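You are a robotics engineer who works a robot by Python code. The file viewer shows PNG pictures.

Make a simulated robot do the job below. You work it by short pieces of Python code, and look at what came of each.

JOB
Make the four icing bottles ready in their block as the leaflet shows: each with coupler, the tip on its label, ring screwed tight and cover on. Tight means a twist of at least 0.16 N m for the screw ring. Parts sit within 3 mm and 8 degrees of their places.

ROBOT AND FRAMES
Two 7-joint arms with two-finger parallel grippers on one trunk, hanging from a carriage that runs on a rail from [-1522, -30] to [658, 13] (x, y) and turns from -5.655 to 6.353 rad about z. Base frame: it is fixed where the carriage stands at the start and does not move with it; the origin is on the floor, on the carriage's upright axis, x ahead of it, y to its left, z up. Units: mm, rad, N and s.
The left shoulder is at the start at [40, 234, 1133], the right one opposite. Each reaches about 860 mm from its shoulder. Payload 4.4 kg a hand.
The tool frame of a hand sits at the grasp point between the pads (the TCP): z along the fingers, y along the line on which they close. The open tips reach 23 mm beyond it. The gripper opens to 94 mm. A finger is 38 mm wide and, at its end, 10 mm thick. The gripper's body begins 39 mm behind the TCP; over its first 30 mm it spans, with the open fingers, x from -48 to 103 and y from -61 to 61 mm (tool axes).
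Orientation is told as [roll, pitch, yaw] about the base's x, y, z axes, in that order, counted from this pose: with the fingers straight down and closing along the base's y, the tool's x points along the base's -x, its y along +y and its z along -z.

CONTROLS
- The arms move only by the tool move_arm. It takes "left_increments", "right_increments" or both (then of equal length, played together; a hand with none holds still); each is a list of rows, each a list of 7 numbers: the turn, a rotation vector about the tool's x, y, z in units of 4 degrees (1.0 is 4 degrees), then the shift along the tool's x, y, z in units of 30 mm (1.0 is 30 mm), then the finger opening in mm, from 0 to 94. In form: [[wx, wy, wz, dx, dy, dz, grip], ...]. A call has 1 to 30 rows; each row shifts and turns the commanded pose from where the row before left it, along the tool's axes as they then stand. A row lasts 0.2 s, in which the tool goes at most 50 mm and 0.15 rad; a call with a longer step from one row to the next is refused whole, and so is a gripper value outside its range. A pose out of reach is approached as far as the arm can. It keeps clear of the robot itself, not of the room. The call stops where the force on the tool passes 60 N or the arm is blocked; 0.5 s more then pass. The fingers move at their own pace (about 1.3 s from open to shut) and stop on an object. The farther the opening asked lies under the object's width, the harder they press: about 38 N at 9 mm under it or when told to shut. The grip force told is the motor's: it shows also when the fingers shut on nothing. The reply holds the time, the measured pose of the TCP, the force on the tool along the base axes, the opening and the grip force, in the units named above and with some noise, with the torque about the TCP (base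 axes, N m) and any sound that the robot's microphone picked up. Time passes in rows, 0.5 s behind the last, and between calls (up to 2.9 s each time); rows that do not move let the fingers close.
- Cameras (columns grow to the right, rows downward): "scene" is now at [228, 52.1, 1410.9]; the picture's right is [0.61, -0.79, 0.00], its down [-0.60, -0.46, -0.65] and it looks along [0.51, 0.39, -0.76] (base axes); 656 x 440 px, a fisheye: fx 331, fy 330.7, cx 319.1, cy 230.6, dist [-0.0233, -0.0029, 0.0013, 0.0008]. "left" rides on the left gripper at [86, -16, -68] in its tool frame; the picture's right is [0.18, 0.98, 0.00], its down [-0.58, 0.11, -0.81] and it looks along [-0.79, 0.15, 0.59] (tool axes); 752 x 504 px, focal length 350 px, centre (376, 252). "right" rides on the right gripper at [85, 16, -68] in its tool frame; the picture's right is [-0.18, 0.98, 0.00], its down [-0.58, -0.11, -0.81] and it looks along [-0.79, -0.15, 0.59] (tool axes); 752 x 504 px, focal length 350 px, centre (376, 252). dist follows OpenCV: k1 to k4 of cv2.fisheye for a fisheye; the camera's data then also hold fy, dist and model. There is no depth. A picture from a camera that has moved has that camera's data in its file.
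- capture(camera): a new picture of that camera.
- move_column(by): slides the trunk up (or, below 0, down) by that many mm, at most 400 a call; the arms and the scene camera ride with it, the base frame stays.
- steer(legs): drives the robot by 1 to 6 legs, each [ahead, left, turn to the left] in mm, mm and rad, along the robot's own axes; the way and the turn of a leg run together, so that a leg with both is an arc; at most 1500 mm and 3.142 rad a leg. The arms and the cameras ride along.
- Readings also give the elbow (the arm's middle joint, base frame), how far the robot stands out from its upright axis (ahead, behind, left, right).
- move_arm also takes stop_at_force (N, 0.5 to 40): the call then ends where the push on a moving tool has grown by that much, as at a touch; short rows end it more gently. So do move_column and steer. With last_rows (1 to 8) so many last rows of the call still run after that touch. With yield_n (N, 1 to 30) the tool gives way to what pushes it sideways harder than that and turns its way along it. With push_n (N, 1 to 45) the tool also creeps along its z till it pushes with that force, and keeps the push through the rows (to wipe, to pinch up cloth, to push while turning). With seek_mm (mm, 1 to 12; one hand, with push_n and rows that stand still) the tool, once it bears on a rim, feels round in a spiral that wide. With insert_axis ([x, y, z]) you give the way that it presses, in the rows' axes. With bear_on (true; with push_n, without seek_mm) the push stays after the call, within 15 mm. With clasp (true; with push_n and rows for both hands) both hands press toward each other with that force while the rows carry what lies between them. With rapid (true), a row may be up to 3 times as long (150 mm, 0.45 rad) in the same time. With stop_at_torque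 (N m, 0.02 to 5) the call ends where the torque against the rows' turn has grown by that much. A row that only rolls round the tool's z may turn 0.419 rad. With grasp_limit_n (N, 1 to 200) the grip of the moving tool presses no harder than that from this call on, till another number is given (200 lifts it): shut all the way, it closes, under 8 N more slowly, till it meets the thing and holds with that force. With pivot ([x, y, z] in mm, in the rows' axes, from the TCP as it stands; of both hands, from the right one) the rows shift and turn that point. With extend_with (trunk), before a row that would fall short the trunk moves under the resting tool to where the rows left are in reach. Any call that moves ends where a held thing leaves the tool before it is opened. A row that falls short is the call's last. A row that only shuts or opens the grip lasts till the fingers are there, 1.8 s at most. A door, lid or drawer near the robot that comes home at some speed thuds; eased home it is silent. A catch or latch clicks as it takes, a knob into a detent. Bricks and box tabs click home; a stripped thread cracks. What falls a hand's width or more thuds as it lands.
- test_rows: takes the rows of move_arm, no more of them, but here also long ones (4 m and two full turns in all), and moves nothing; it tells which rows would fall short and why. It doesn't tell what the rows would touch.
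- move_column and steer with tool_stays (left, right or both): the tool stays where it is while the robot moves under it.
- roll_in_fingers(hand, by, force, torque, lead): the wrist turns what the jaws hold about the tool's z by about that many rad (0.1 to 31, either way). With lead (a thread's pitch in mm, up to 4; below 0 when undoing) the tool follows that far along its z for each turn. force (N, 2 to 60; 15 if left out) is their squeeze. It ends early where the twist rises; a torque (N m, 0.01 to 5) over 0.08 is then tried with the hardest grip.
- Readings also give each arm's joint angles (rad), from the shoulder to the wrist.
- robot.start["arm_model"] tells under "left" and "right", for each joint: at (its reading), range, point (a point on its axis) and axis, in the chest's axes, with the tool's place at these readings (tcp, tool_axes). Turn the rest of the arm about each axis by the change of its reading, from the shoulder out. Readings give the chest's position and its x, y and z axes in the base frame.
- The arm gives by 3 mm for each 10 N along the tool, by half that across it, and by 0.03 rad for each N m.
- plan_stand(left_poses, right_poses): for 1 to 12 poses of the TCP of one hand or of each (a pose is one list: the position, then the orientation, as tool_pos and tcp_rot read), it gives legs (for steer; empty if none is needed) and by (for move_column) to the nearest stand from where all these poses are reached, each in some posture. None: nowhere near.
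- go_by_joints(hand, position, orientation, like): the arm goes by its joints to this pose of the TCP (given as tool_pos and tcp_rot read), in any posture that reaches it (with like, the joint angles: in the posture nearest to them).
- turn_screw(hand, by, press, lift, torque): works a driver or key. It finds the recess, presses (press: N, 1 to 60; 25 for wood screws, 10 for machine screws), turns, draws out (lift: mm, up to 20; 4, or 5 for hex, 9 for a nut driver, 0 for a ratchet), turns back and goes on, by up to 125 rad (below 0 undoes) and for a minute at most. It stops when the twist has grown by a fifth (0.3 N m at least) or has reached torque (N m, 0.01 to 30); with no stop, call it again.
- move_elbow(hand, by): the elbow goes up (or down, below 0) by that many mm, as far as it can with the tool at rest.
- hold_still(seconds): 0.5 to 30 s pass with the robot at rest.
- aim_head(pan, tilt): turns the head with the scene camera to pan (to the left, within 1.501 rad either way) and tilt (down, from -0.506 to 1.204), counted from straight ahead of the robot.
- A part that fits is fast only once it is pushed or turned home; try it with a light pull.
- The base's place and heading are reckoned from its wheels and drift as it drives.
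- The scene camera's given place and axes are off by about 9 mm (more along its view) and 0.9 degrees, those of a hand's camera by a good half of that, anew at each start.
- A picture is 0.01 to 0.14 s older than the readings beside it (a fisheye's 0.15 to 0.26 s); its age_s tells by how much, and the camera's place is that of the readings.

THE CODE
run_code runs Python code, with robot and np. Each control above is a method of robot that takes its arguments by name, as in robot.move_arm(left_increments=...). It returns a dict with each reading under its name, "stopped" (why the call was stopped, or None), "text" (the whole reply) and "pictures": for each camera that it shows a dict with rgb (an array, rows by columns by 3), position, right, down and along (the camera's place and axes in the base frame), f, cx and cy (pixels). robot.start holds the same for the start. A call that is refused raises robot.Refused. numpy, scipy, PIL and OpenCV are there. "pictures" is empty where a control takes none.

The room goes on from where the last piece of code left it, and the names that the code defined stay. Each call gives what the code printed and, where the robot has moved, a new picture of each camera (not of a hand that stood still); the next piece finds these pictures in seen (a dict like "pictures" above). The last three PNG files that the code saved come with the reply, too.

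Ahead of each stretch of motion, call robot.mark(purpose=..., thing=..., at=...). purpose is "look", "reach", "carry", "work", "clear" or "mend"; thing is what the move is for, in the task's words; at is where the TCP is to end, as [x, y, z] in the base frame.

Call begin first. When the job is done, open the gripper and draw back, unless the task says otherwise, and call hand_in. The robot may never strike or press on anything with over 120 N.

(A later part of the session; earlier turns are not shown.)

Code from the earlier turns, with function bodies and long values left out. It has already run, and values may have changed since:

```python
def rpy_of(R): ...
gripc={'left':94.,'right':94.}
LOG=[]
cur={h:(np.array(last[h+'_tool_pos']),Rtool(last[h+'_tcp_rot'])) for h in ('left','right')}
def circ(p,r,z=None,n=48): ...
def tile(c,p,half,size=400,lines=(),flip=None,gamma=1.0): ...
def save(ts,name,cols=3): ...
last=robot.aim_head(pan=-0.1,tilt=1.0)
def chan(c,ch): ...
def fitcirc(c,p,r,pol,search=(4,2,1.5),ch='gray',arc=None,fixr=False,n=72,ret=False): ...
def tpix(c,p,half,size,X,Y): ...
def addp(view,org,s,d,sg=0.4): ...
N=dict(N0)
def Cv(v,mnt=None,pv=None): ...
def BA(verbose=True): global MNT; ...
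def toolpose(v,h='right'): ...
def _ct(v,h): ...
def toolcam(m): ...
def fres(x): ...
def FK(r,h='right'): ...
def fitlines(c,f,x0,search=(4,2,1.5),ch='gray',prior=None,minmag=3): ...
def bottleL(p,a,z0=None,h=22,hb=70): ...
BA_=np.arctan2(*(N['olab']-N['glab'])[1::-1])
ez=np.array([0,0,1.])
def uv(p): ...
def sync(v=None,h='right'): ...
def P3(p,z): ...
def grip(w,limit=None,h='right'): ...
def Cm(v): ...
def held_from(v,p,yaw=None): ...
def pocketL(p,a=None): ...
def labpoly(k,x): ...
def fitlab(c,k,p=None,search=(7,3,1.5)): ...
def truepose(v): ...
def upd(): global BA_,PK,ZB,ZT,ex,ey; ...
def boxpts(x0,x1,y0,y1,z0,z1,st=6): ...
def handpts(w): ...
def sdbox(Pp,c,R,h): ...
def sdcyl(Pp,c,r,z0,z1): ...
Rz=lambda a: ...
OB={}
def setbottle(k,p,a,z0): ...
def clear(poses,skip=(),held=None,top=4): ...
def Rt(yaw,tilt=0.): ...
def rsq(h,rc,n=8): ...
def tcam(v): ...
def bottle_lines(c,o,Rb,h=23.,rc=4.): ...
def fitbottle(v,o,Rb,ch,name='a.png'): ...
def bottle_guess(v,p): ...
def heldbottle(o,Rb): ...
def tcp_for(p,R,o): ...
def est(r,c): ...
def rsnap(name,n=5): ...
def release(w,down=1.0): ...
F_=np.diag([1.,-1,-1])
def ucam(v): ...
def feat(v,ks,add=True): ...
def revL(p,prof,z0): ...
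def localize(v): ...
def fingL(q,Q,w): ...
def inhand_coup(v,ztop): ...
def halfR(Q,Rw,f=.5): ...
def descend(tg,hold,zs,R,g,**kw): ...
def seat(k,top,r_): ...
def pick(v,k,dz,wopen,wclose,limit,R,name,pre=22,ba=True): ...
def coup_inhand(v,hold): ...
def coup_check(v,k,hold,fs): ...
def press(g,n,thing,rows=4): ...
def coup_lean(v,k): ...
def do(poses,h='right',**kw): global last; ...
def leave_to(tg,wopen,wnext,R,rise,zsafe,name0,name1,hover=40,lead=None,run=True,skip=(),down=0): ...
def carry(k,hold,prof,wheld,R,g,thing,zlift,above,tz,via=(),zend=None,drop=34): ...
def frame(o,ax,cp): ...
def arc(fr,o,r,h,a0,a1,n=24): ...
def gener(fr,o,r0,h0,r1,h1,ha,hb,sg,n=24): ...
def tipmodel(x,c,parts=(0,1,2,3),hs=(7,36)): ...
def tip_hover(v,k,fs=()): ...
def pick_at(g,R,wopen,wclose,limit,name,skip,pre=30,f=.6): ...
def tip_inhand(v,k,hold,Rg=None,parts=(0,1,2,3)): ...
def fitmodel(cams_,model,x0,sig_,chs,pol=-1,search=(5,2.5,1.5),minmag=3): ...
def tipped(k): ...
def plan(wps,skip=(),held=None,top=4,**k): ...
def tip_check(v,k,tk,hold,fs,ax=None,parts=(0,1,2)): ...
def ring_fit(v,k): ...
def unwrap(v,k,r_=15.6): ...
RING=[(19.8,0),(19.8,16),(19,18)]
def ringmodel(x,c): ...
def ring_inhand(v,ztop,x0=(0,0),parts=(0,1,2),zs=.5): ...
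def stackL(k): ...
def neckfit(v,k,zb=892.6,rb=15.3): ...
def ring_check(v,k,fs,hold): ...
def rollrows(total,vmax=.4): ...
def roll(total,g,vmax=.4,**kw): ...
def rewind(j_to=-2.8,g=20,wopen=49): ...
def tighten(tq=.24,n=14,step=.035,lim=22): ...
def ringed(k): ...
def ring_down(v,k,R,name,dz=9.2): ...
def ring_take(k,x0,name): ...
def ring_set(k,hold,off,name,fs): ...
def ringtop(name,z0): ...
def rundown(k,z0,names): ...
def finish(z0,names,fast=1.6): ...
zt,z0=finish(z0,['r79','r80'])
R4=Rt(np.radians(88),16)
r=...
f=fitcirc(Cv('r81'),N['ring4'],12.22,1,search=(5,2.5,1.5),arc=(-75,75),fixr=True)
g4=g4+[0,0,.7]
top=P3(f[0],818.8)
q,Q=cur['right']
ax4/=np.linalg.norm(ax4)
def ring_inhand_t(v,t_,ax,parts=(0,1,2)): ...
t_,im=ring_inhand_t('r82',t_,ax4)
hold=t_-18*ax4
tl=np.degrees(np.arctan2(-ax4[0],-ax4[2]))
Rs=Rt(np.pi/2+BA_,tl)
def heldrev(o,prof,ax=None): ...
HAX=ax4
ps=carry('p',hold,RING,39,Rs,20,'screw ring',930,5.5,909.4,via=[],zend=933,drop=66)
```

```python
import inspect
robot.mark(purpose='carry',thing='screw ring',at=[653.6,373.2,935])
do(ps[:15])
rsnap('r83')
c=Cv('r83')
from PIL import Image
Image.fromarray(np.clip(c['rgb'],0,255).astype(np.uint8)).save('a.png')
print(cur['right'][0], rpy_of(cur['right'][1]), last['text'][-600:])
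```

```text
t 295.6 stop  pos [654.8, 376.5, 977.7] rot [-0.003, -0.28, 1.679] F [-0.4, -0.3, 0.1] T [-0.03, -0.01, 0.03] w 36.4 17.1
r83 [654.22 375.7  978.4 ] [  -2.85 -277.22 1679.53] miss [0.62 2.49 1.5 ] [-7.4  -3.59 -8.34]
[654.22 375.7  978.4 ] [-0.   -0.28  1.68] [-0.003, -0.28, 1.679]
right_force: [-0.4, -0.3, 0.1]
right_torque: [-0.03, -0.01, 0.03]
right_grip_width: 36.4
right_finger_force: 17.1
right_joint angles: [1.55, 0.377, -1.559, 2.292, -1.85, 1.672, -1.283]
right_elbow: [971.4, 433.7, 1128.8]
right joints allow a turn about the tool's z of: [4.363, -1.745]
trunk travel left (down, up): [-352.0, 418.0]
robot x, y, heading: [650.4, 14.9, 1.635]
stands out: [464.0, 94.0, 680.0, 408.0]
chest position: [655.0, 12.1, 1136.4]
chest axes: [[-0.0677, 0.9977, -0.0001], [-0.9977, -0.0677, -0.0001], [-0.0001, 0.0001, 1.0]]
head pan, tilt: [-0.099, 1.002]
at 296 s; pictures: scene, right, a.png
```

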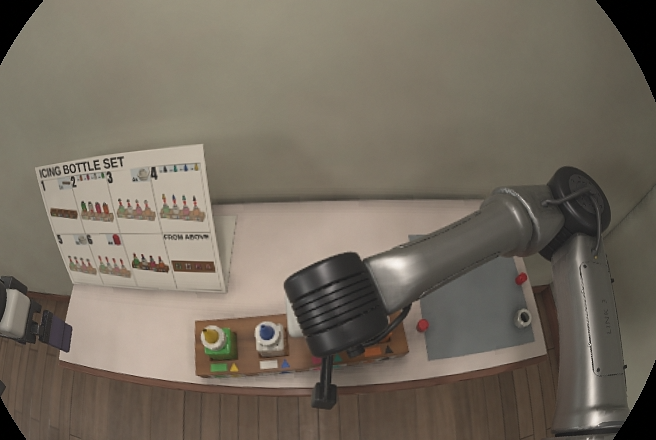

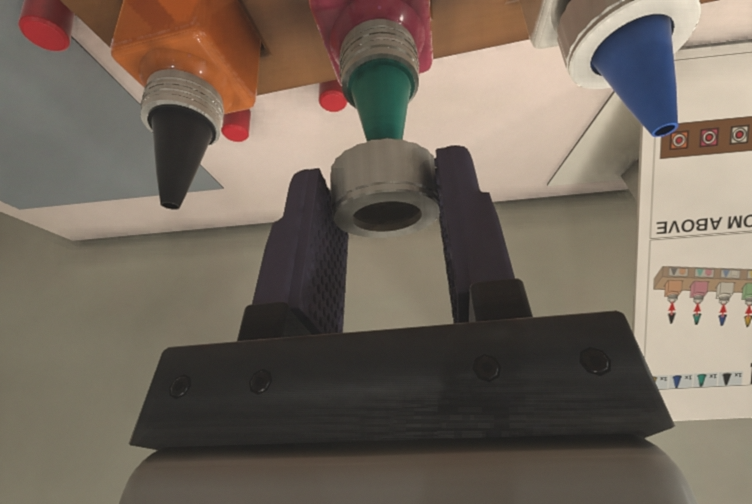

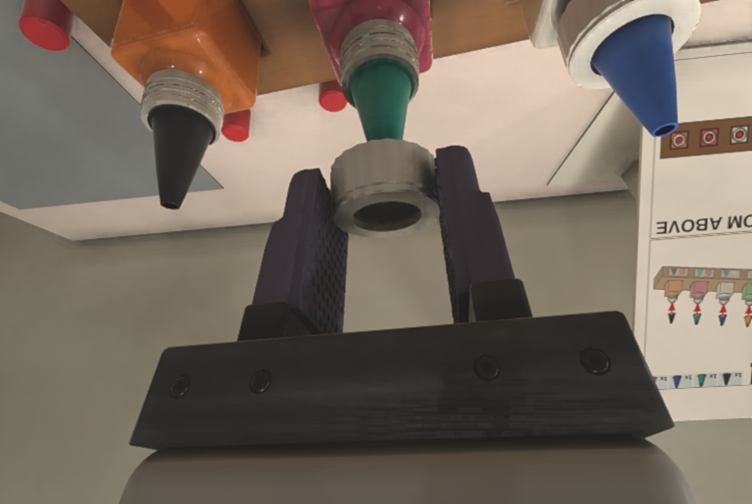

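```python
print(t_,ax4,RING)
res=ring_inhand_t('r83',t_,ax4)
print(type(res),len(res))
x,im=res[0],res[1]
print(x)
save([im],'a.png',1)
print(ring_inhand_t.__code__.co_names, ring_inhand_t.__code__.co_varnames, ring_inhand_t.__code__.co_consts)
```

```text
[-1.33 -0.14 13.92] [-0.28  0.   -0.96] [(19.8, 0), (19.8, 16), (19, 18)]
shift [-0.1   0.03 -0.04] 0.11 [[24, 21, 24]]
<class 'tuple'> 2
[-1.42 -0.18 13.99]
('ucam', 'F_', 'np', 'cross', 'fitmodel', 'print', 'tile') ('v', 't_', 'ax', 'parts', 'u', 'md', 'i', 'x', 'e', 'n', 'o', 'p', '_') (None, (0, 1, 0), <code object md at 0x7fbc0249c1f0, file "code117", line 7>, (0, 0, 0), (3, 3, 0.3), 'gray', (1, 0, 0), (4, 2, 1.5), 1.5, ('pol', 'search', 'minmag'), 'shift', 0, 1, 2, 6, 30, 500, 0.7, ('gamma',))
at 296 s; pictures: a.png
```

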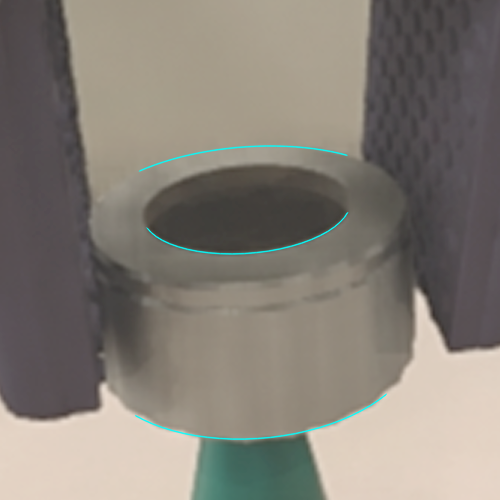

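```python
print(feat('r83',['olab','ktri','plab','ttri','wlab','btri'],add=False))
q,Q=cur['right']
print('foot',q+Q@hold, N['pC'])
print([k for k in N])
try:
    print(neckfit('r83','p'))
    print(neckfit('r83','o'), N['oC'])
except Exception as e: print(e)
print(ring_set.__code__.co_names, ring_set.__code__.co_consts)
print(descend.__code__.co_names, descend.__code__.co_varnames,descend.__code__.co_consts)
```

```text
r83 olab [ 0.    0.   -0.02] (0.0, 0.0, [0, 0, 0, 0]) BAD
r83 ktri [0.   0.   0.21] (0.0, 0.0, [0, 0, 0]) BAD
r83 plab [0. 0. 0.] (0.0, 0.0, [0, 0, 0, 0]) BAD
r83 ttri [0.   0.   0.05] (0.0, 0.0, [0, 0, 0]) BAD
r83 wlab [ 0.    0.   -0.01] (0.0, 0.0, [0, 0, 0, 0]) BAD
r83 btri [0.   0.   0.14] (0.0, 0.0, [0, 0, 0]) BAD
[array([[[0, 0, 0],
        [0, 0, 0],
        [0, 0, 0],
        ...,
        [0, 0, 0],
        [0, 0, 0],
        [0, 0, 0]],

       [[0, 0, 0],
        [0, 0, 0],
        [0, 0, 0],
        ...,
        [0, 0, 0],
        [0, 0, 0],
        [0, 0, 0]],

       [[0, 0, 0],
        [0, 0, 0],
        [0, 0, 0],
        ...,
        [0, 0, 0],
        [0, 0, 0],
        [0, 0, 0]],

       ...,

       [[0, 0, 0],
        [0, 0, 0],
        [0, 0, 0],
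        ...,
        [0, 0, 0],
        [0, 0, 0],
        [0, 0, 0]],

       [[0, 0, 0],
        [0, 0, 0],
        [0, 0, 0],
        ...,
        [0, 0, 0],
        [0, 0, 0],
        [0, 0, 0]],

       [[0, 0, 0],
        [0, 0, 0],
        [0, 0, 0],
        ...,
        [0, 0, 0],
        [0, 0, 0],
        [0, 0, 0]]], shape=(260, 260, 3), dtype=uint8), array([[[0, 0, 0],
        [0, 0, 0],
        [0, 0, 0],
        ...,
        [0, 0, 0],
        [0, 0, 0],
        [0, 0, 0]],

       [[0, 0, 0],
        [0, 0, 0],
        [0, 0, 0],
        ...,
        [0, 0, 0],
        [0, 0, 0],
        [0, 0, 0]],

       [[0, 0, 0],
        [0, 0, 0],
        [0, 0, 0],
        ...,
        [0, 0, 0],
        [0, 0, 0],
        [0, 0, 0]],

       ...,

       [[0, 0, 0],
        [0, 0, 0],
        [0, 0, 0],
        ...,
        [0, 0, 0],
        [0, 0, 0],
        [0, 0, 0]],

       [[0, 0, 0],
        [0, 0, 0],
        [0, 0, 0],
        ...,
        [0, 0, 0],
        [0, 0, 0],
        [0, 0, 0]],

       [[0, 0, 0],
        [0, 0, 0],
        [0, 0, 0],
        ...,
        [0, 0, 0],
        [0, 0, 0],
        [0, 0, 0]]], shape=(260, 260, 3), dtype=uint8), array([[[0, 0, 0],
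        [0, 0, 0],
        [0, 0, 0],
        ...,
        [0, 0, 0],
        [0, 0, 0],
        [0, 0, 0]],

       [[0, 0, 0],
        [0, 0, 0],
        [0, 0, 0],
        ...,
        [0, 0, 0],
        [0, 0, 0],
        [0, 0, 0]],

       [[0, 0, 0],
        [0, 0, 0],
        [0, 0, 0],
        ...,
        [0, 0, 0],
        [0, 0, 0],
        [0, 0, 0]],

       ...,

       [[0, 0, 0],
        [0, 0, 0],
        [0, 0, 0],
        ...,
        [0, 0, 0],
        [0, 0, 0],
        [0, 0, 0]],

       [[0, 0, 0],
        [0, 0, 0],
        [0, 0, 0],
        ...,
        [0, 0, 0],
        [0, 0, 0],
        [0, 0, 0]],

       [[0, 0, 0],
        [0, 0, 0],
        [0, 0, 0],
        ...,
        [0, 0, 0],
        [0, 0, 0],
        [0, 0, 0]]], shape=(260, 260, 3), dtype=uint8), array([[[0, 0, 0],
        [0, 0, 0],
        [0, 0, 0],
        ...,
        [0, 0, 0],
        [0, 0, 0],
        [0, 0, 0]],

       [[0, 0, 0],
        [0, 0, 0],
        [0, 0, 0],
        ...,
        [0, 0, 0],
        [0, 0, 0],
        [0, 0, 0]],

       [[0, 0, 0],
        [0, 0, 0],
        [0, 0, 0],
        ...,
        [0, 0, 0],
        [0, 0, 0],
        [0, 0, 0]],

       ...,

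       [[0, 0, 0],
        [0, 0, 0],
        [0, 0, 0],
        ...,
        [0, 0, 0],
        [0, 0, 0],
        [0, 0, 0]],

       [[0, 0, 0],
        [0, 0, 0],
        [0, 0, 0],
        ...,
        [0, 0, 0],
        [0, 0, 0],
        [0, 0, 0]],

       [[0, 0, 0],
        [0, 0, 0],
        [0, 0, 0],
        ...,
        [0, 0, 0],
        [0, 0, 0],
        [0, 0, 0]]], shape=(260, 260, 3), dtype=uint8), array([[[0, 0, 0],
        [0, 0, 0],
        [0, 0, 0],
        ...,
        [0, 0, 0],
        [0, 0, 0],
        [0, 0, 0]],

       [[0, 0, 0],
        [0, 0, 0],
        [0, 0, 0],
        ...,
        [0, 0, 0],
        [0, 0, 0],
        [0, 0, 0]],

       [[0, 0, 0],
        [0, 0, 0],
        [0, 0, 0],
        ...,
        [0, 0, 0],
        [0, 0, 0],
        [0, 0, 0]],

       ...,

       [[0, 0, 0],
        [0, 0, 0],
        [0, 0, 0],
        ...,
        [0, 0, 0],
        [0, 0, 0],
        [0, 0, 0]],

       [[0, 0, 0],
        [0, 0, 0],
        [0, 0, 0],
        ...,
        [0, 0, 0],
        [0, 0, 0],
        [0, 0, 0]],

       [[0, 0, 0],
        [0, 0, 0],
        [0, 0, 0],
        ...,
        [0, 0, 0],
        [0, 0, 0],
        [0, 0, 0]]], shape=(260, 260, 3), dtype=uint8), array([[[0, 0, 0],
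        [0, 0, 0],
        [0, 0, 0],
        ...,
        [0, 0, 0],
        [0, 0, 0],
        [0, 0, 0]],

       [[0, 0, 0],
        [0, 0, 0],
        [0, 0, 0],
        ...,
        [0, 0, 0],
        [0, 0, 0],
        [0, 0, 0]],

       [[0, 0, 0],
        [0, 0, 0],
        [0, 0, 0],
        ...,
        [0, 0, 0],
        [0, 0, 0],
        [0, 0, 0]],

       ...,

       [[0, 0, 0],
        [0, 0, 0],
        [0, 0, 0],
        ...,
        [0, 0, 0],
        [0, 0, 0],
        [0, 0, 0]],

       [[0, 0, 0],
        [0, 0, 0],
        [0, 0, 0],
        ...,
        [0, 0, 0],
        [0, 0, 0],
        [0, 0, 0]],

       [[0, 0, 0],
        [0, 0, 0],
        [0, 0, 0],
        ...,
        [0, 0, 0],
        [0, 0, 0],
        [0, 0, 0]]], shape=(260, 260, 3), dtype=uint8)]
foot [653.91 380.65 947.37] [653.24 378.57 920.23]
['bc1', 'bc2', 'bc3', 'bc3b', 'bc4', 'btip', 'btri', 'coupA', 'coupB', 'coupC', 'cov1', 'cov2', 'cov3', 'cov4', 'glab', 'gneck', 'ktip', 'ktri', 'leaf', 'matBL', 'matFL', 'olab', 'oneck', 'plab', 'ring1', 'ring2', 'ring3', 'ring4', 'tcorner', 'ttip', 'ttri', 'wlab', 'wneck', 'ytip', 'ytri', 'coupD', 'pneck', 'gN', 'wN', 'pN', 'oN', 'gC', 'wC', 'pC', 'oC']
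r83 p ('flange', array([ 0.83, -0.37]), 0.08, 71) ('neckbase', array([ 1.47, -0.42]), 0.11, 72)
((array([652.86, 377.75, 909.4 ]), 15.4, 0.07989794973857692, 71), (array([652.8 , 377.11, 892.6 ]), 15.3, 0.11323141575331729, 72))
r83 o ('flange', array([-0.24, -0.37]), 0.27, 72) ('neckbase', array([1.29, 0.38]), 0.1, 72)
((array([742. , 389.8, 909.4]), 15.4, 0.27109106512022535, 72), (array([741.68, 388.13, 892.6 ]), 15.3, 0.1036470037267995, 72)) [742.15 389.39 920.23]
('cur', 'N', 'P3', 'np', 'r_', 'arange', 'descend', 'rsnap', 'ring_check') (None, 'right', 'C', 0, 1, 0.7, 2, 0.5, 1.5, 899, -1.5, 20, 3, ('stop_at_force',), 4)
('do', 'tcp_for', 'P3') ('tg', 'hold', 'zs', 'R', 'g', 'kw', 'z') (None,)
at 296 s; pictures: none, as the robot has not moved
```

```python
descend(np.array([653.1,378.4,0]),hold,[934,922,915.5],Rs,20,stop_at_force=4)
rsnap('r84')
q,Q=cur['right']
print('foot',q+Q@hold, N['pC'])
fa,fb=neckfit('r84','p'); print(fa,fb)
print(neckfit('r84','o'), N['oC'])
x,im=ring_inhand_t('r84',t_,ax4,parts=(0,1))
c=Cv('r84')
save([tile(c,P3(N['pC'],905),30,500,[circ(fb[0],15.3)],gamma=.7),im],'a.png',2)
```

```text
t 297.3 stop  pos [654.8, 373.8, 946.1] rot [0.004, -0.288, 1.686] F [0.5, -0.2, 0.6] T [0.05, 0.0, 0.02] w 36.4 16.6
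r84 [653.72 372.42 945.87] [   5.87 -287.14 1685.52] miss [ 0.16 -0.8  -0.62] [1.51 5.84 0.1 ]
foot [653.08 377.64 914.89] [653.24 378.57 920.23]
r84 p ('flange', array([-1.3 , -0.63]), 0.44, 62) ('neckbase', array([ 1.48, -0.14]), 0.23, 68)
(array([652.62, 379.88, 909.4 ]), 15.4, 0.44414503121171306, 62) (array([653.09, 377.1 , 892.6 ]), 15.3, 0.22756036130787985, 68)
r84 o ('flange', array([0.25, 0.12]), 0.18, 69) ('neckbase', array([1.41, 0.55]), 0.09, 72)
((array([742.11, 389.11, 909.4 ]), 15.4, 0.17964583578701115, 69), (array([741.77, 387.92, 892.6 ]), 15.3, 0.09030792052544716, 72)) [742.15 389.39 920.23]
shift [ 0.03 -0.   -0.  ] 0.1 [[24, 13]]
at 297 s; pictures: scene, right, a.png
```

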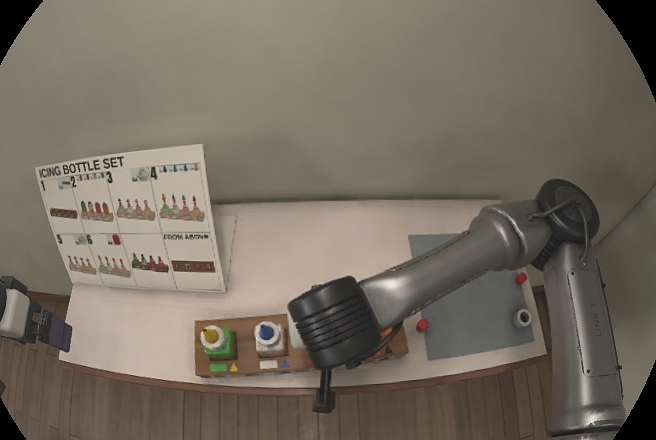

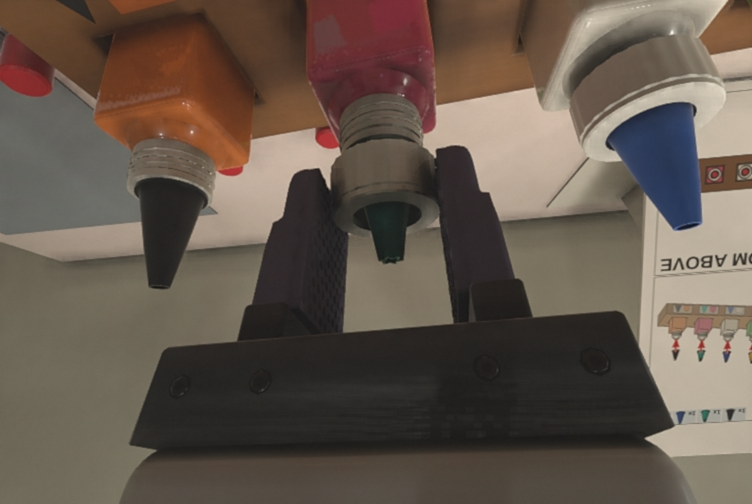

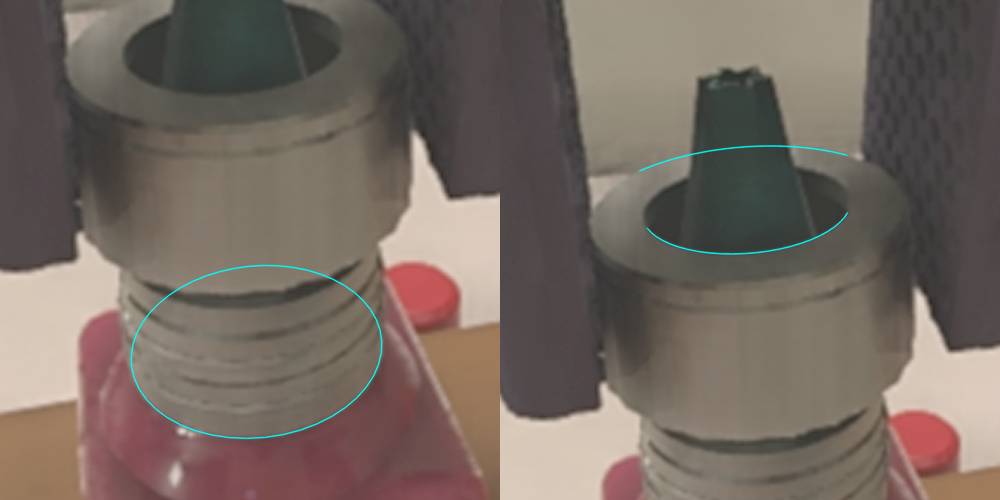

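```python
q,Q=cur['right']
descend(np.array([653.1,377.85,0]),hold,list(np.arange(913.5,899,-1.5)),Rs,20,stop_at_force=3)
rsnap('r85')
q,Q=cur['right']
print('foot',q+Q@hold, N['pC'])
fa,fb=neckfit('r85','p'); print(fb)
x,im=ring_inhand_t('r85',t_,ax4,parts=(0,1))
c=Cv('r85')
save([tile(c,P3(N['pC'],905),30,500,[circ(fb[0],15.3)],gamma=.7),im],'a.png',2)
```

```text
t 299.6 stop stopped in row 9 (right hand): the force on the tool changed by as much as  pos [653.0, 373.5, 935.8] rot [-0.005, -0.288, 1.688] F [0.1, -0.8, 0.9] T [-0.01, 0.01, -0.02] w 36.4 16.7
NOTE ["stopped in row 9 (right hand): the force on the tool changed by as much as was asked; the commanded pose now lies on the row's line, as far along as the tool got"]
r85 [652.95 372.63 935.81] [  -3.73 -285.59 1689.18] miss [-0.05 -0.87  0.01] [-2.53  0.92  1.54]
foot [652.59 377.84 904.82] [653.24 378.57 920.23]
r85 p ('neckbase', array([ 0.91, -0.57]), 0.11, 72)
(array([652.66, 377.68, 892.6 ]), 15.3, 0.11230510413355405, 72)
shift [-0.14  0.02 -0.12] 0.1 [[24, 11]]
at 300 s; pictures: scene, right, a.png
```

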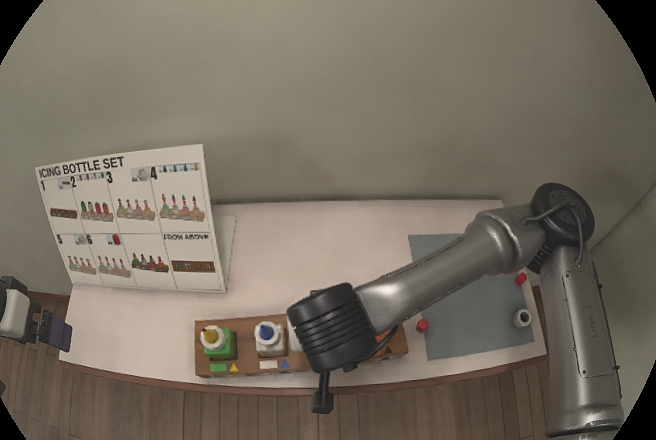

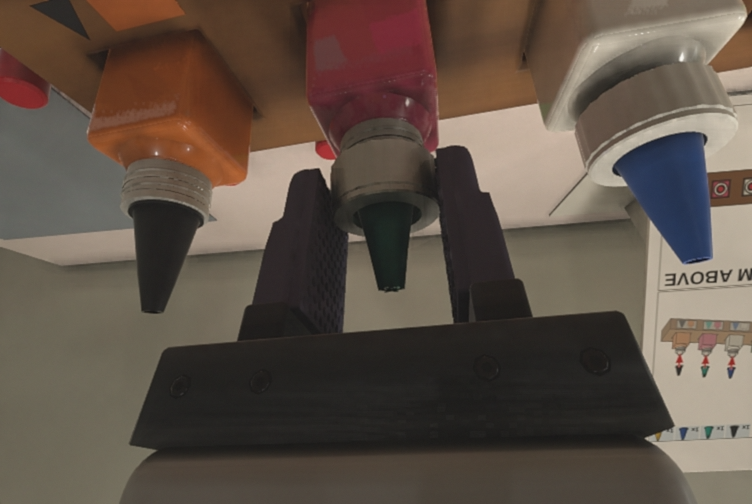

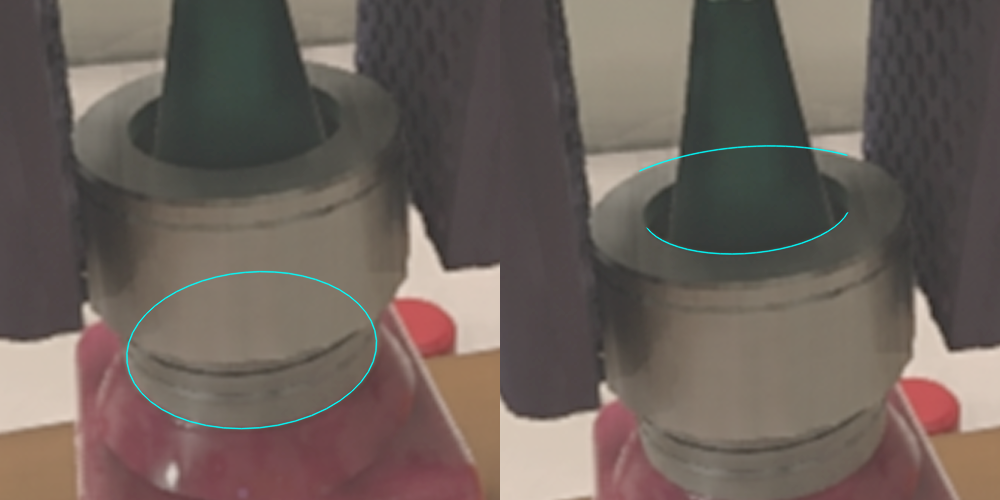

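```python
HAX=None
q,Q=cur['right']
ax0=np.array([652.7,378.1,931.2])
R1=Rt(np.radians(112),3); R2=Rt(np.radians(140),0); R3=Rt(np.radians(177),0)
g0=gripc['right']; gripc['right']=50
ps=plan([(ax0+[0,-.8,1.0],R1,50),(ax0,R2,50),(ax0,R3,50)],top=6,blend=1)
gripc['right']=g0
for p,R,g in ps: print(np.round(p,1),np.round(np.degrees(rpy_of(R)),1), 'ring ctr in tool',np.round(R.T@(np.array([652.7,378.1,913])-p),1))
```

```text
14 every row is in reach
clear: [('fing', 'pneck', 8.3, 8), ('fing', 'ptop', 12.5, 2), ('fing', 'ptop2', 14.4, 2), ('fing', 'ptop3', 17.1, 1), ('fing', 'pbody', 21.2, 2), ('house', 'ptop3', 21.7, 7)]
wrist-shoulder 351..389
[652.9 373.2 935.4] [ -0.4 -14.8  98.6] ring ctr in tool [ 1.  -0.4 22.9]
[652.9 374.3 934.5] [ -0.6 -11.7 102.2] ring ctr in tool [ 0.7 -0.4 21.9]
[652.8 375.9 933.3] [ -0.4  -7.  107.5] ring ctr in tool [ 0.4 -0.4 20.4]
[652.7 377.3 932.1] [ -0.   -2.9 113.1] ring ctr in tool [ 0.2 -0.3 19.2]
[652.7 377.5 931.9] [ -0.2  -2.1 120.2] ring ctr in tool [ 0.2 -0.2 18.9]
[652.7 377.7 931.7] [ -0.2  -1.4 127.3] ring ctr in tool [ 0.2 -0.2 18.7]
[652.7 377.9 931.4] [ -0.1  -0.6 134.3] ring ctr in tool [ 0.1 -0.1 18.4]
[652.7 378.1 931.2] [  0.    0.  141.4] ring ctr in tool [ 0.   0.  18.2]
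[652.7 378.1 931.2] [  0.    0.  148.5] ring ctr in tool [ 0.   0.  18.2]
[652.7 378.1 931.2] [  0.    0.  155.6] ring ctr in tool [ 0.   0.  18.2]
[652.7 378.1 931.2] [  0.    0.  162.8] ring ctr in tool [ 0.   0.  18.2]
[652.7 378.1 931.2] [  0.    0.  169.9] ring ctr in tool [ 0.   0.  18.2]
[652.7 378.1 931.2] [  0.    0.  174.6] ring ctr in tool [ 0.   0.  18.2]
[652.7 378.1 931.2] [  0.   0. 177.] ring ctr in tool [ 0.   0.  18.2]
at 300 s; pictures: scene
```

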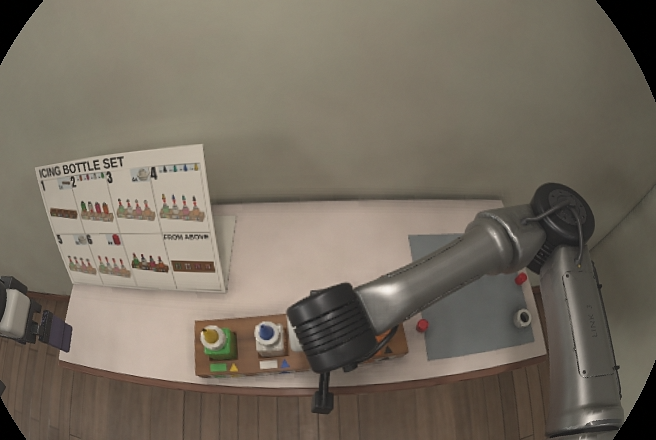

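```python
robot.mark(purpose='reach',thing='screw ring',at=[652.7,378.1,931.2])
release(54,0)
do([(p,R,54) for p,R,g in ps])
rsnap('r86',5)
q,Q=cur['right']
x,im=ring_inhand('r86',922.2-q[2],(0,0),zs=.8)
print(x,'ring top world',q+Q@(F_@x), last['right_joint angles'])
save([im],'a.png',1)
```

```text
t 300.4 stop  pos [653.0, 373.5, 935.8] rot [-0.005, -0.288, 1.688] F [-1.5, 0.5, -0.6] T [0.01, 0.0, 0.0] w 53.5 0.0
t 303.6 stop  pos [652.5, 379.3, 931.1] rot [0.0, 0.001, 3.093] F [-0.2, 1.0, 0.4] T [0.0, 0.0, 0.0] w 53.5 0.0
r86 [651.91 378.22 931.33] [  -0.37    0.8  3091.97] miss [-0.79  0.12  0.13] [ 0.33 -0.82  2.73]
ring top [ 0.05 -0.01 -9.1 ] 0.15 [[24, 13, 22]]
[ 0.05 -0.01 -9.1 ] ring top world [651.96 378.21 922.23] [1.504, 0.389, -1.639, 2.147, -1.674, 1.525, -2.833]
at 304 s; pictures: scene, right, a.png
```

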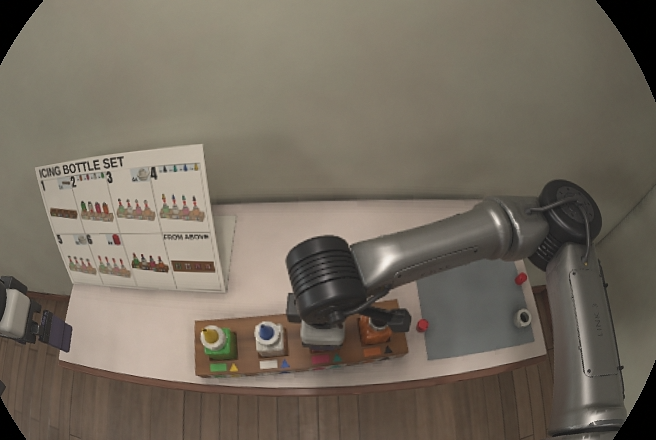

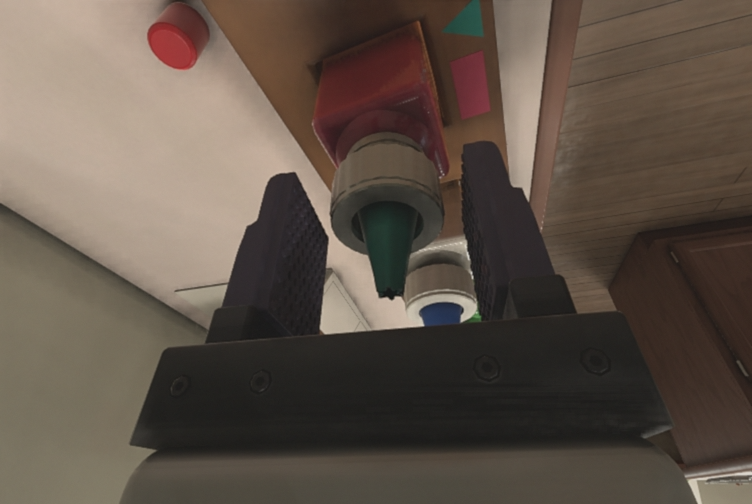

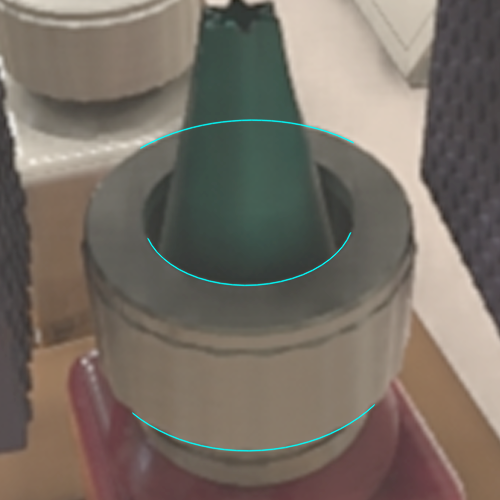

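```python
robot.mark(purpose='work',thing='screw ring',at=[652.5,378.3,922])
grip(20,limit=15)
zt,z0=rundown('p',-9.1,['r87','r88','r89'])
print(zt,z0)
```

```text
t 305.2 stop  pos [652.5, 379.6, 931.1] rot [0.0, 0.001, 3.093] F [-0.5, 0.4, 0.4] T [0.02, 0.02, 0.03] w 37.6 13.4
t 309.2 stop  pos [652.4, 379.9, 928.5] rot [-0.002, 0.004, -2.594] F [-0.2, 0.0, 3.1] T [0.0, -0.04, 0.02] w 37.6 14.0
rolled 5.62 dz -2.6 j7 2.789
r87 [652.24 378.54 928.54] [   -1.1      4.7  -2594.46] miss [-0.16 -1.36  0.04] [-0.41 -1.07 -0.47]
ring top [-0.43  0.5  -9.51] 0.19 [[24, 23]]
ring top z 919.0
t 314.8 stop  pos [652.8, 380.2, 929.0] rot [-0.002, -0.001, 3.061] F [-0.1, 0.7, -0.2] T [-0.02, 0.03, -0.02] w 37.4 14.1
j7 -2.8
t 318.9 stop  pos [653.5, 380.4, 926.4] rot [0.003, 0.005, -2.595] F [1.2, -1.1, 3.0] T [0.0, -0.07, 0.03] w 37.4 13.8
rolled 5.60 dz -2.6 j7 2.796
r88 [652.92 378.78 926.39] [    4.02     6.37 -2595.13] miss [-0.58 -1.62 -0.01] [-0.16 -1.7  -0.14]
ring top [-0.61  0.38 -9.46] 0.14 [[24, 21]]
ring top z 916.9
t 324.3 stop  pos [653.3, 379.3, 925.4] rot [-0.002, -0.003, 3.062] F [0.8, 0.2, -0.2] T [0.07, 0.06, -0.01] w 37.4 13.6
j7 -2.805
t 328.4 stop  pos [651.2, 379.3, 922.4] rot [-0.002, 0.001, -2.591] F [0.1, -2.3, 3.3] T [-0.01, -0.06, 0.02] w 37.3 12.7
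rolled 5.58 dz -3.0 j7 2.78
r89 [651.81 377.95 922.3 ] [    0.22     1.62 -2591.83] miss [ 0.61 -1.35 -0.1 ] [-1.57 -1.69 -0.83]
ring top [-0.37  0.45 -9.02] 0.2 [[24, 24]]
ring top z 913.3
913.2774428904961 -9.022147634624911
at 328 s; pictures: scene, right, a.png
```

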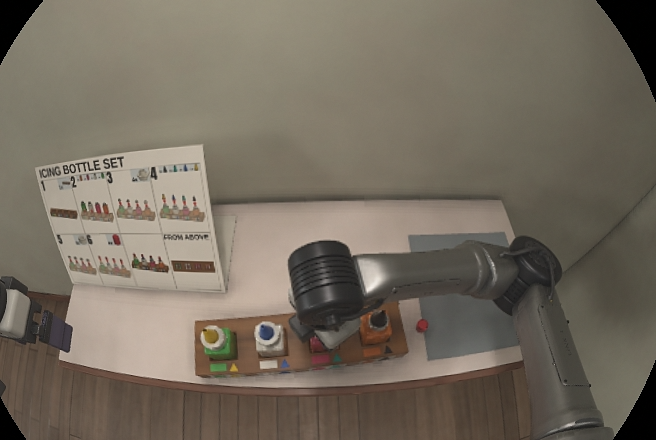

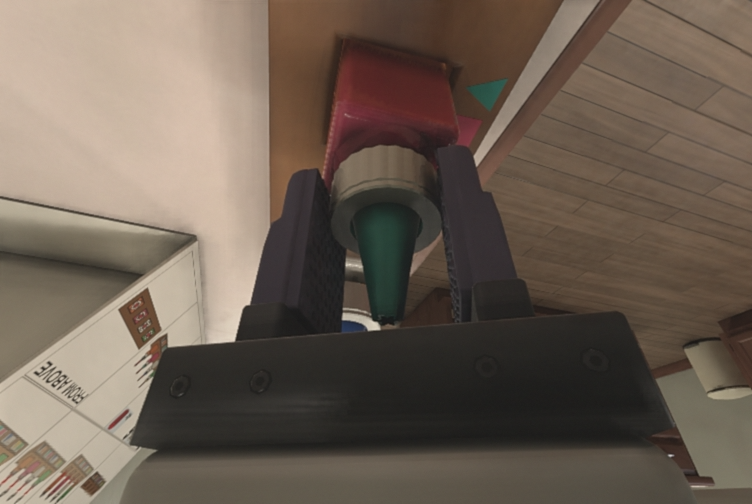

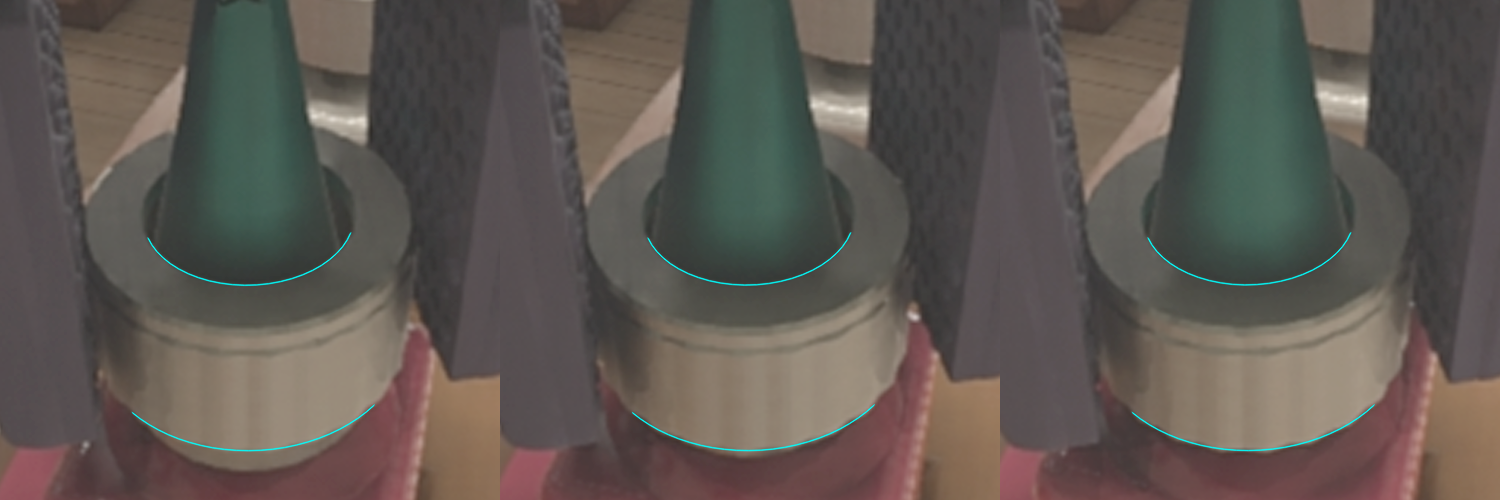

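```python
zt,z0=finish(z0,['r90','r91'],fast=1.2)
print(zt,z0,last['right_joint angles'],last['right_elbow'])
```

```text
t 333.8 stop  pos [652.1, 379.4, 923.2] rot [-0.002, -0.002, 3.048] F [0.0, -1.1, 0.7] T [0.06, 0.0, 0.0] w 37.7 13.2
j7 -2.784
t 336.6 stop stopped in row 12 (right hand): the torque grew by the amount asked; the co pos [653.0, 379.3, 923.3] rot [-0.004, -0.003, 1.418] F [-0.1, 0.4, 0.3] T [0.0, 0.08, -0.02] w 37.0 12.0
NOTE ['stopped in row 12 (right hand): the torque grew by the amount asked; the commanded pose is now the measured one']
rolled 1.62
r90 [652.69 378.52 922.13] [  -4.28   -2.29 1417.06] miss [-0.31 -0.78 -1.17] [-0.75 -0.17 -0.94]
ring top [-0.32  0.31 -8.77] 0.11 [[24, 24]]
ring top z 913.4
t 343.3 stop stopped in row 16 (right hand): the torque grew by the amount asked; the co pos [653.3, 379.1, 923.2] rot [-0.005, -0.009, 1.089] F [-0.3, 0.0, 0.0] T [-0.01, 0.04, 0.09] w 36.6 21.1
NOTE ['stopped in row 16 (right hand): the torque grew by the amount asked; the commanded pose is now the measured one']
rolled 0.328
r91 [652.76 378.22 922.32] [  -4.68   -6.43 1089.82] miss [-0.54 -0.88 -0.88] [-2.13  1.47  0.82]
ring top [-0.19  0.29 -8.47] 0.2 [[24, 24]]
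ring top z 913.9
913.8500893101373 -8.47007287777944 [1.445, 0.391, -1.606, 2.145, -1.716, 1.573, -0.836] [977.2, 429.2, 1092.3]
at 343 s; pictures: scene, right, a.png
```

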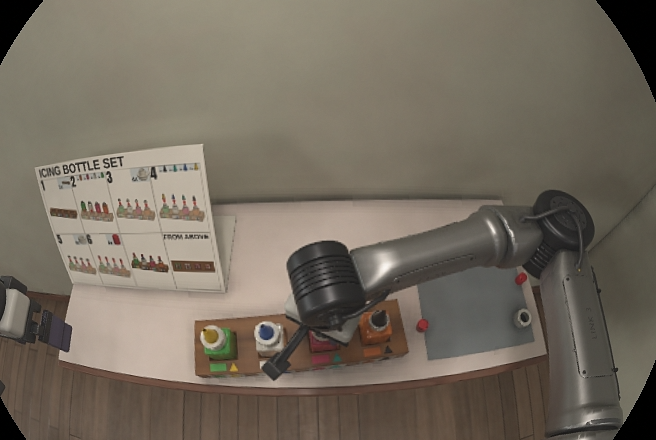

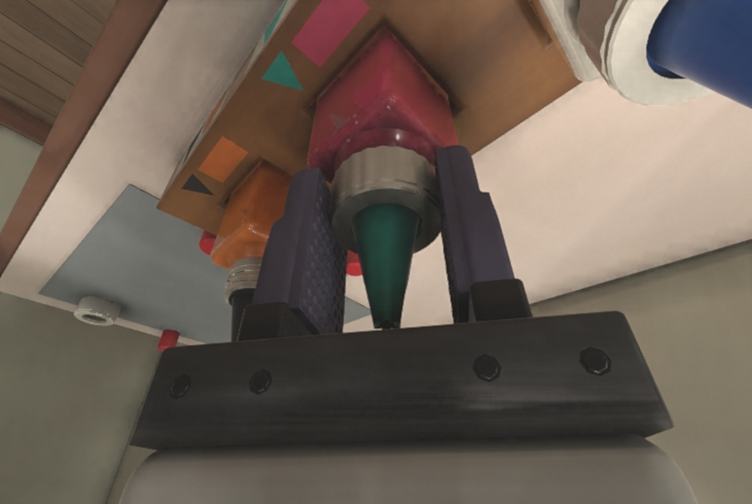

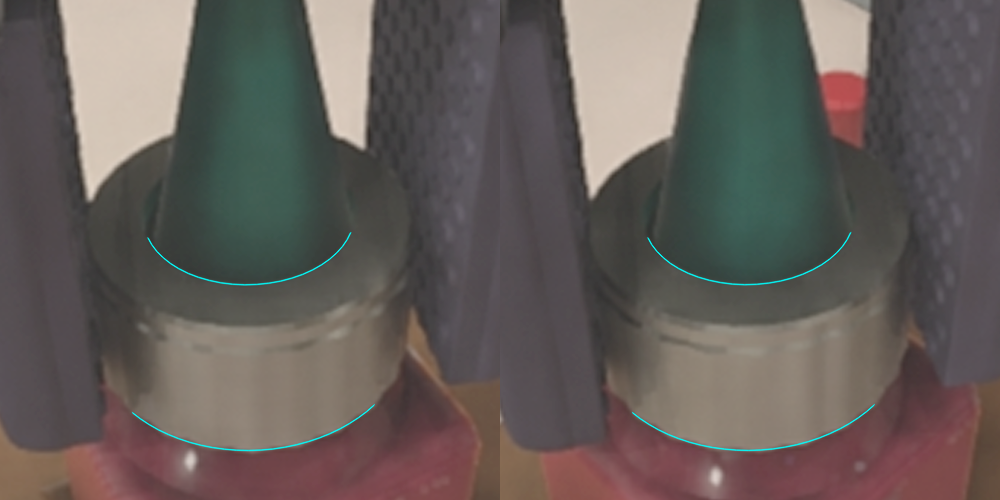

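```python
for r in LOG:
    if r.get('stopped') and 'torque' in r['stopped']: print(r['clock'],r['stopped'][:30],r['right_tool_pos'],r['right_joint angles'][6],r['right_torque'],r['right_finger_force'])
ringed('p')
print(OB.keys())
gr=N['ring3']+[0,0,8.6]; print(gr)
Rr3=Rt(np.radians(85))
ps=leave_to(gr,50,54,Rr3,50,990,'screw ring','screw ring',hover=36,lead=[(np.array([860,425,985.]),Rt(np.radians(75)),54)],run=False,skip=('ring3',))
for p,R,g in ps: print(np.round(p,1),np.round(np.degrees(rpy_of(R)),1),g)
```

```text
229.7 stopped in row 13 (right hand) [475.4, 358.2, 918.4] -0.855 [-0.04, 0.02, 0.01] 9.6
234.6 stopped in row 5 (right hand): [474.7, 357.5, 917.5] -0.145 [-0.02, 0.01, -0.06] 14.8
236.5 stopped in row 8 (right hand): [475.1, 357.9, 917.5] -0.061 [0.03, -0.02, 0.01] 22.8
283.6 stopped in row 16 (right hand) [564.8, 367.4, 921.2] -0.75 [0.0, 0.06, 0.01] 13.5
285.1 stopped in row 6 (right hand): [564.7, 367.2, 921.2] -0.71 [-0.05, 0.0, 0.03] 22.1
336.6 stopped in row 12 (right hand) [653.0, 379.3, 923.3] -1.164 [0.0, 0.08, -0.02] 12.0
343.3 stopped in row 16 (right hand) [653.3, 379.1, 923.2] -0.836 [-0.01, 0.04, 0.09] 21.1
dict_keys(['leaf', 'wall', 'table', 'block', 'lefthand', 'obody', 'oneck', 'wbody', 'wneck', 'pbody', 'pneck', 'gbody', 'gneck', 'ring3', 'cov1', 'cov2', 'cov3', 'cov4', 'gtop', 'wtop', 'ptop', 'otop', 'otop2', 'otop3', 'ptop2', 'ptop3', 'gtop2', 'gtop3', 'wtop2', 'wtop3', 'gring', 'wring', 'pring'])
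[1081.74  391.23  829.13]
16 every row is in reach
clear: [('fing', 'pring', 5.1, 0), ('fing', 'pneck', 8.6, 0), ('fing', 'ptop', 13.4, 0), ('fing', 'ptop3', 14.8, 2), ('fing', 'ptop2', 15.5, 0)]
wrist-shoulder 349..392
[652.8 378.2 935.6] [-0.3 -0.4 62.4] 50.0
[652.8 378.2 962.2] [-0.3 -0.4 62.4] 50.0
[667.4 381.5 986.9] [-0.3 -0.3 63.2] 54.0
[703.7 389.7 988.8] [-0.2 -0.3 65.5] 54.0
[742.7 398.5 987.8] [-0.2 -0.2 67.9] 54.0
[781.7 407.3 986.9] [-0.1 -0.1 70.3] 54.0
[820.6 416.1 985.9] [-0.1 -0.1 72.6] 54.0
[859.2 421.4 982. ] [-0. -0. 75.] 54.0
[897.  419.4 972. ] [ 0.   0.  76.7] 54.0
[934.3 413.7 958.9] [ 0.   0.  78.4] 54.0
[971.6 408.  945.8] [ 0.  0. 80.] 54.0
[1009.   402.3  932.7] [ 0.   0.  81.7] 54.0
[1046.3  396.6  919.6] [ 0.   0.  83.4] 54.0
[1078.2  391.8  902.6] [ 0.  0. 85.] 54.0
[1081.7  391.2  878.5] [ 0.  0. 85.] 54.0
[1081.7  391.2  865.1] [ 0.  0. 85.] 54.0
at 343 s; pictures: scene
```

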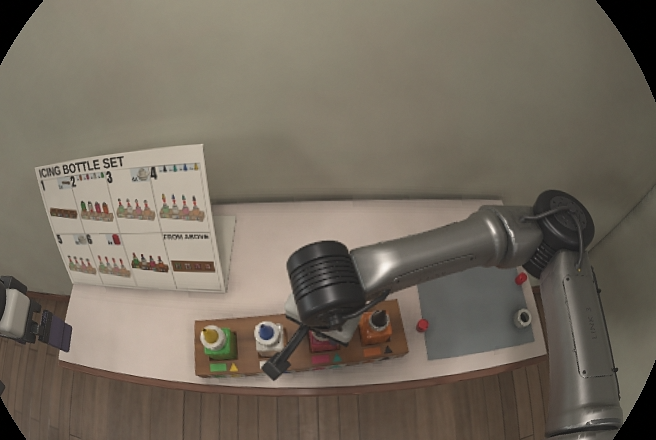

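```python
Rr3=Rt(np.radians(98))
leave_to(gr,52,54,Rr3,50,992,'screw ring','screw ring',hover=36,lead=[(np.array([860,425,985.]),Rt(np.radians(80)),54)],skip=('ring3',))
rsnap('r92')
print(last['right_joint angles'])
ims=feat('r92',['ring3','cov4'])
save(ims,'a.png',2)
```

```text
16 every row is in reach
clear: [('fing', 'pring', 6.1, 0), ('fing', 'pneck', 9.6, 0), ('fing', 'ptop', 14.4, 0), ('fing', 'ptop3', 15.6, 2), ('fing', 'otop3', 16.3, 5)]
wrist-shoulder 349..392
t 344.1 stop  pos [652.1, 380.3, 922.1] rot [-0.003, -0.009, 1.089] F [-0.9, 0.4, 1.2] T [-0.03, -0.02, 0.0] w 51.8 0.2
t 347.6 stop  pos [1082.4, 390.6, 865.0] rot [0.001, -0.005, 1.707] F [-0.7, -0.6, 0.0] T [0.01, -0.01, 0.0] w 53.4 0.0
r92 [1081.98  390.9   865.56] [   2.13   -3.77 1707.  ] miss [ 0.24 -0.33  0.43] [ 3.44  2.63 -3.42]
[1.213, 1.548, -1.557, 2.136, -1.768, 1.283, -2.594]
r92 ring3 [ 0.08 -0.17  0.  ] (12.31, 0.03, 56) ok
r92 cov4 [0.41 2.66 0.  ] (10.2, 0.25, 72) BAD
at 348 s; pictures: scene, right, a.png
```

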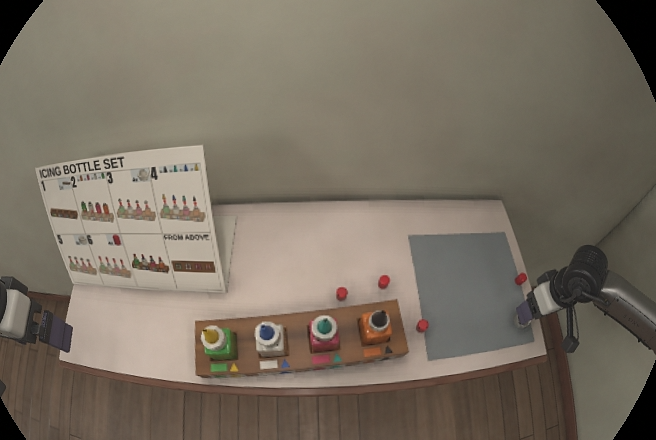

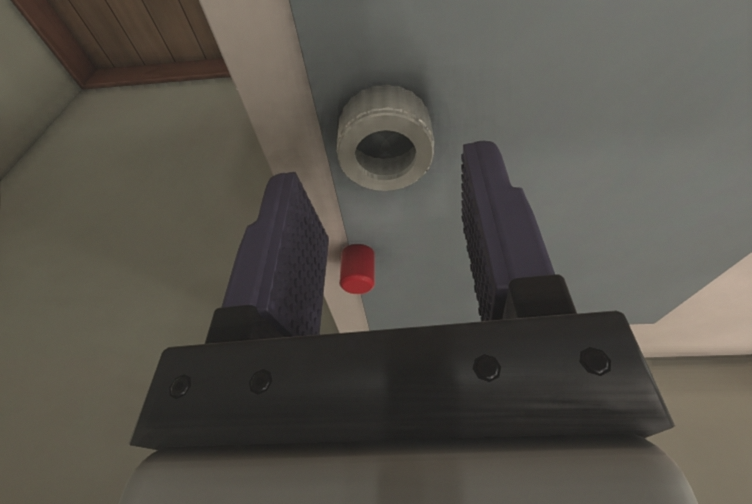

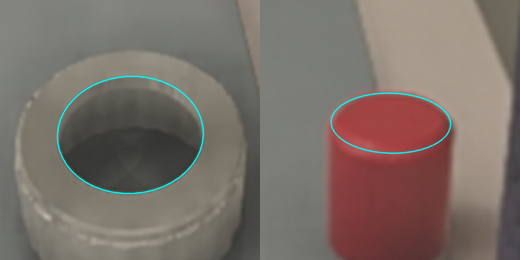

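```python
x=ring_down('r92','ring3',Rr3,'r93')
print(x)
assert abs(x[0])<2.5 and abs(x[1])<2.5
hold=ring_take('ring3',x,'r94')
Ro=Rt(np.radians(169))
ps=carry('o',hold,RING,39,Ro,20,'screw ring',930,4.5,909.4,via=[],zend=922,drop=66)
for p,R,g in ps: print(np.round(p,1),np.round(np.degrees(rpy_of(R)),1),g)
```

```text
ring top [ -0.17  -0.07 -45.39] 0.11 [[24, 24, 24]]
from [1081.91  390.99  865.64] to [1081.74  391.24  829.73] known [1081.74  391.23  820.53]
clear: [('fing', 'table', 4.3, 4), ('fing', 'cov4', 59.0, 2), ('box', 'cov4', 60.6, 4)]
t 349.0 stop  pos [1080.8, 391.9, 829.0] rot [-0.005, 0.006, 1.708] F [0.6, 0.6, 0.0] T [0.02, -0.01, -0.02] w 51.8 0.1
r93 [1081.12  390.99  830.05] [  -5.28    5.99 1707.38] miss [-0.63 -0.25  0.32] [-6.61 -7.11 -1.67]
ring top [-0.85  0.98 -8.99] 0.28 [[24, 21, 24]]
[-0.85  0.98 -8.99]
t 349.9 stop  pos [1081.0, 392.4, 829.1] rot [0.0, -0.002, 1.707] F [-0.8, -0.4, 0.0] T [-0.04, 0.01, 0.02] w 37.4 17.3
r94 [1080.89  391.37  829.47] [  -1.55    1.25 1706.86] miss [-0.23  0.38 -0.59] [ 4.19  4.33 -0.53]
ring top [-0.37  0.3  -8.79] 0.19 [[23, 21, 24]]
hold [-0.37 -0.3  26.79]
17 every row is in reach
clear: [('fing', 'otop', 7.9, 16), ('held', 'otop', 8.4, 16), ('held', 'oneck', 8.7, 16), ('held', 'otop2', 9.7, 16), ('fing', 'otop2', 10.0, 15)]
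wrist-shoulder 322..399
[1080.3  391.4  839.6] [-0.1  0.1 97.8] 20.0
[1079.1  391.4  859.9] [-0.1  0.1 97.8] 20.0
[1077.3  391.3  890.2] [-0.1  0.1 97.8] 20.0
[1065.4  391.3  922.7] [-0.1  0.1 97.9] 20.0
[1040.5  391.1  937.8] [ -0.1   0.1 105.1] 20.0
[1007.1  390.9  945.6] [ -0.1   0.1 112.3] 20.0
[973.5 390.6 953.4] [ -0.1   0.1 119.5] 20.0
[939.8 390.4 961.2] [ -0.    0.1 126.7] 20.0
[906.2 390.2 968.9] [ -0.    0.  133.9] 20.0
[872.6 389.9 976.7] [ -0.    0.  141.1] 20.0
[839.  389.7 984.4] [ -0.    0.  148.3] 20.0
[805.4 389.5 992.2] [ -0.    0.  155.5] 20.0
[771.8 389.2 999.9] [ -0.    0.  162.7] 20.0
[747.4 389.1 995.3] [  0.   0. 169.] 20.0
[742.5 389.  971.1] [  0.   0. 169.] 20.0
[742.5 389.  950.8] [  0.   0. 169.] 20.0
[742.5 389.  940.7] [  0.   0. 169.] 20.0
at 350 s; pictures: scene, right, a.png
```

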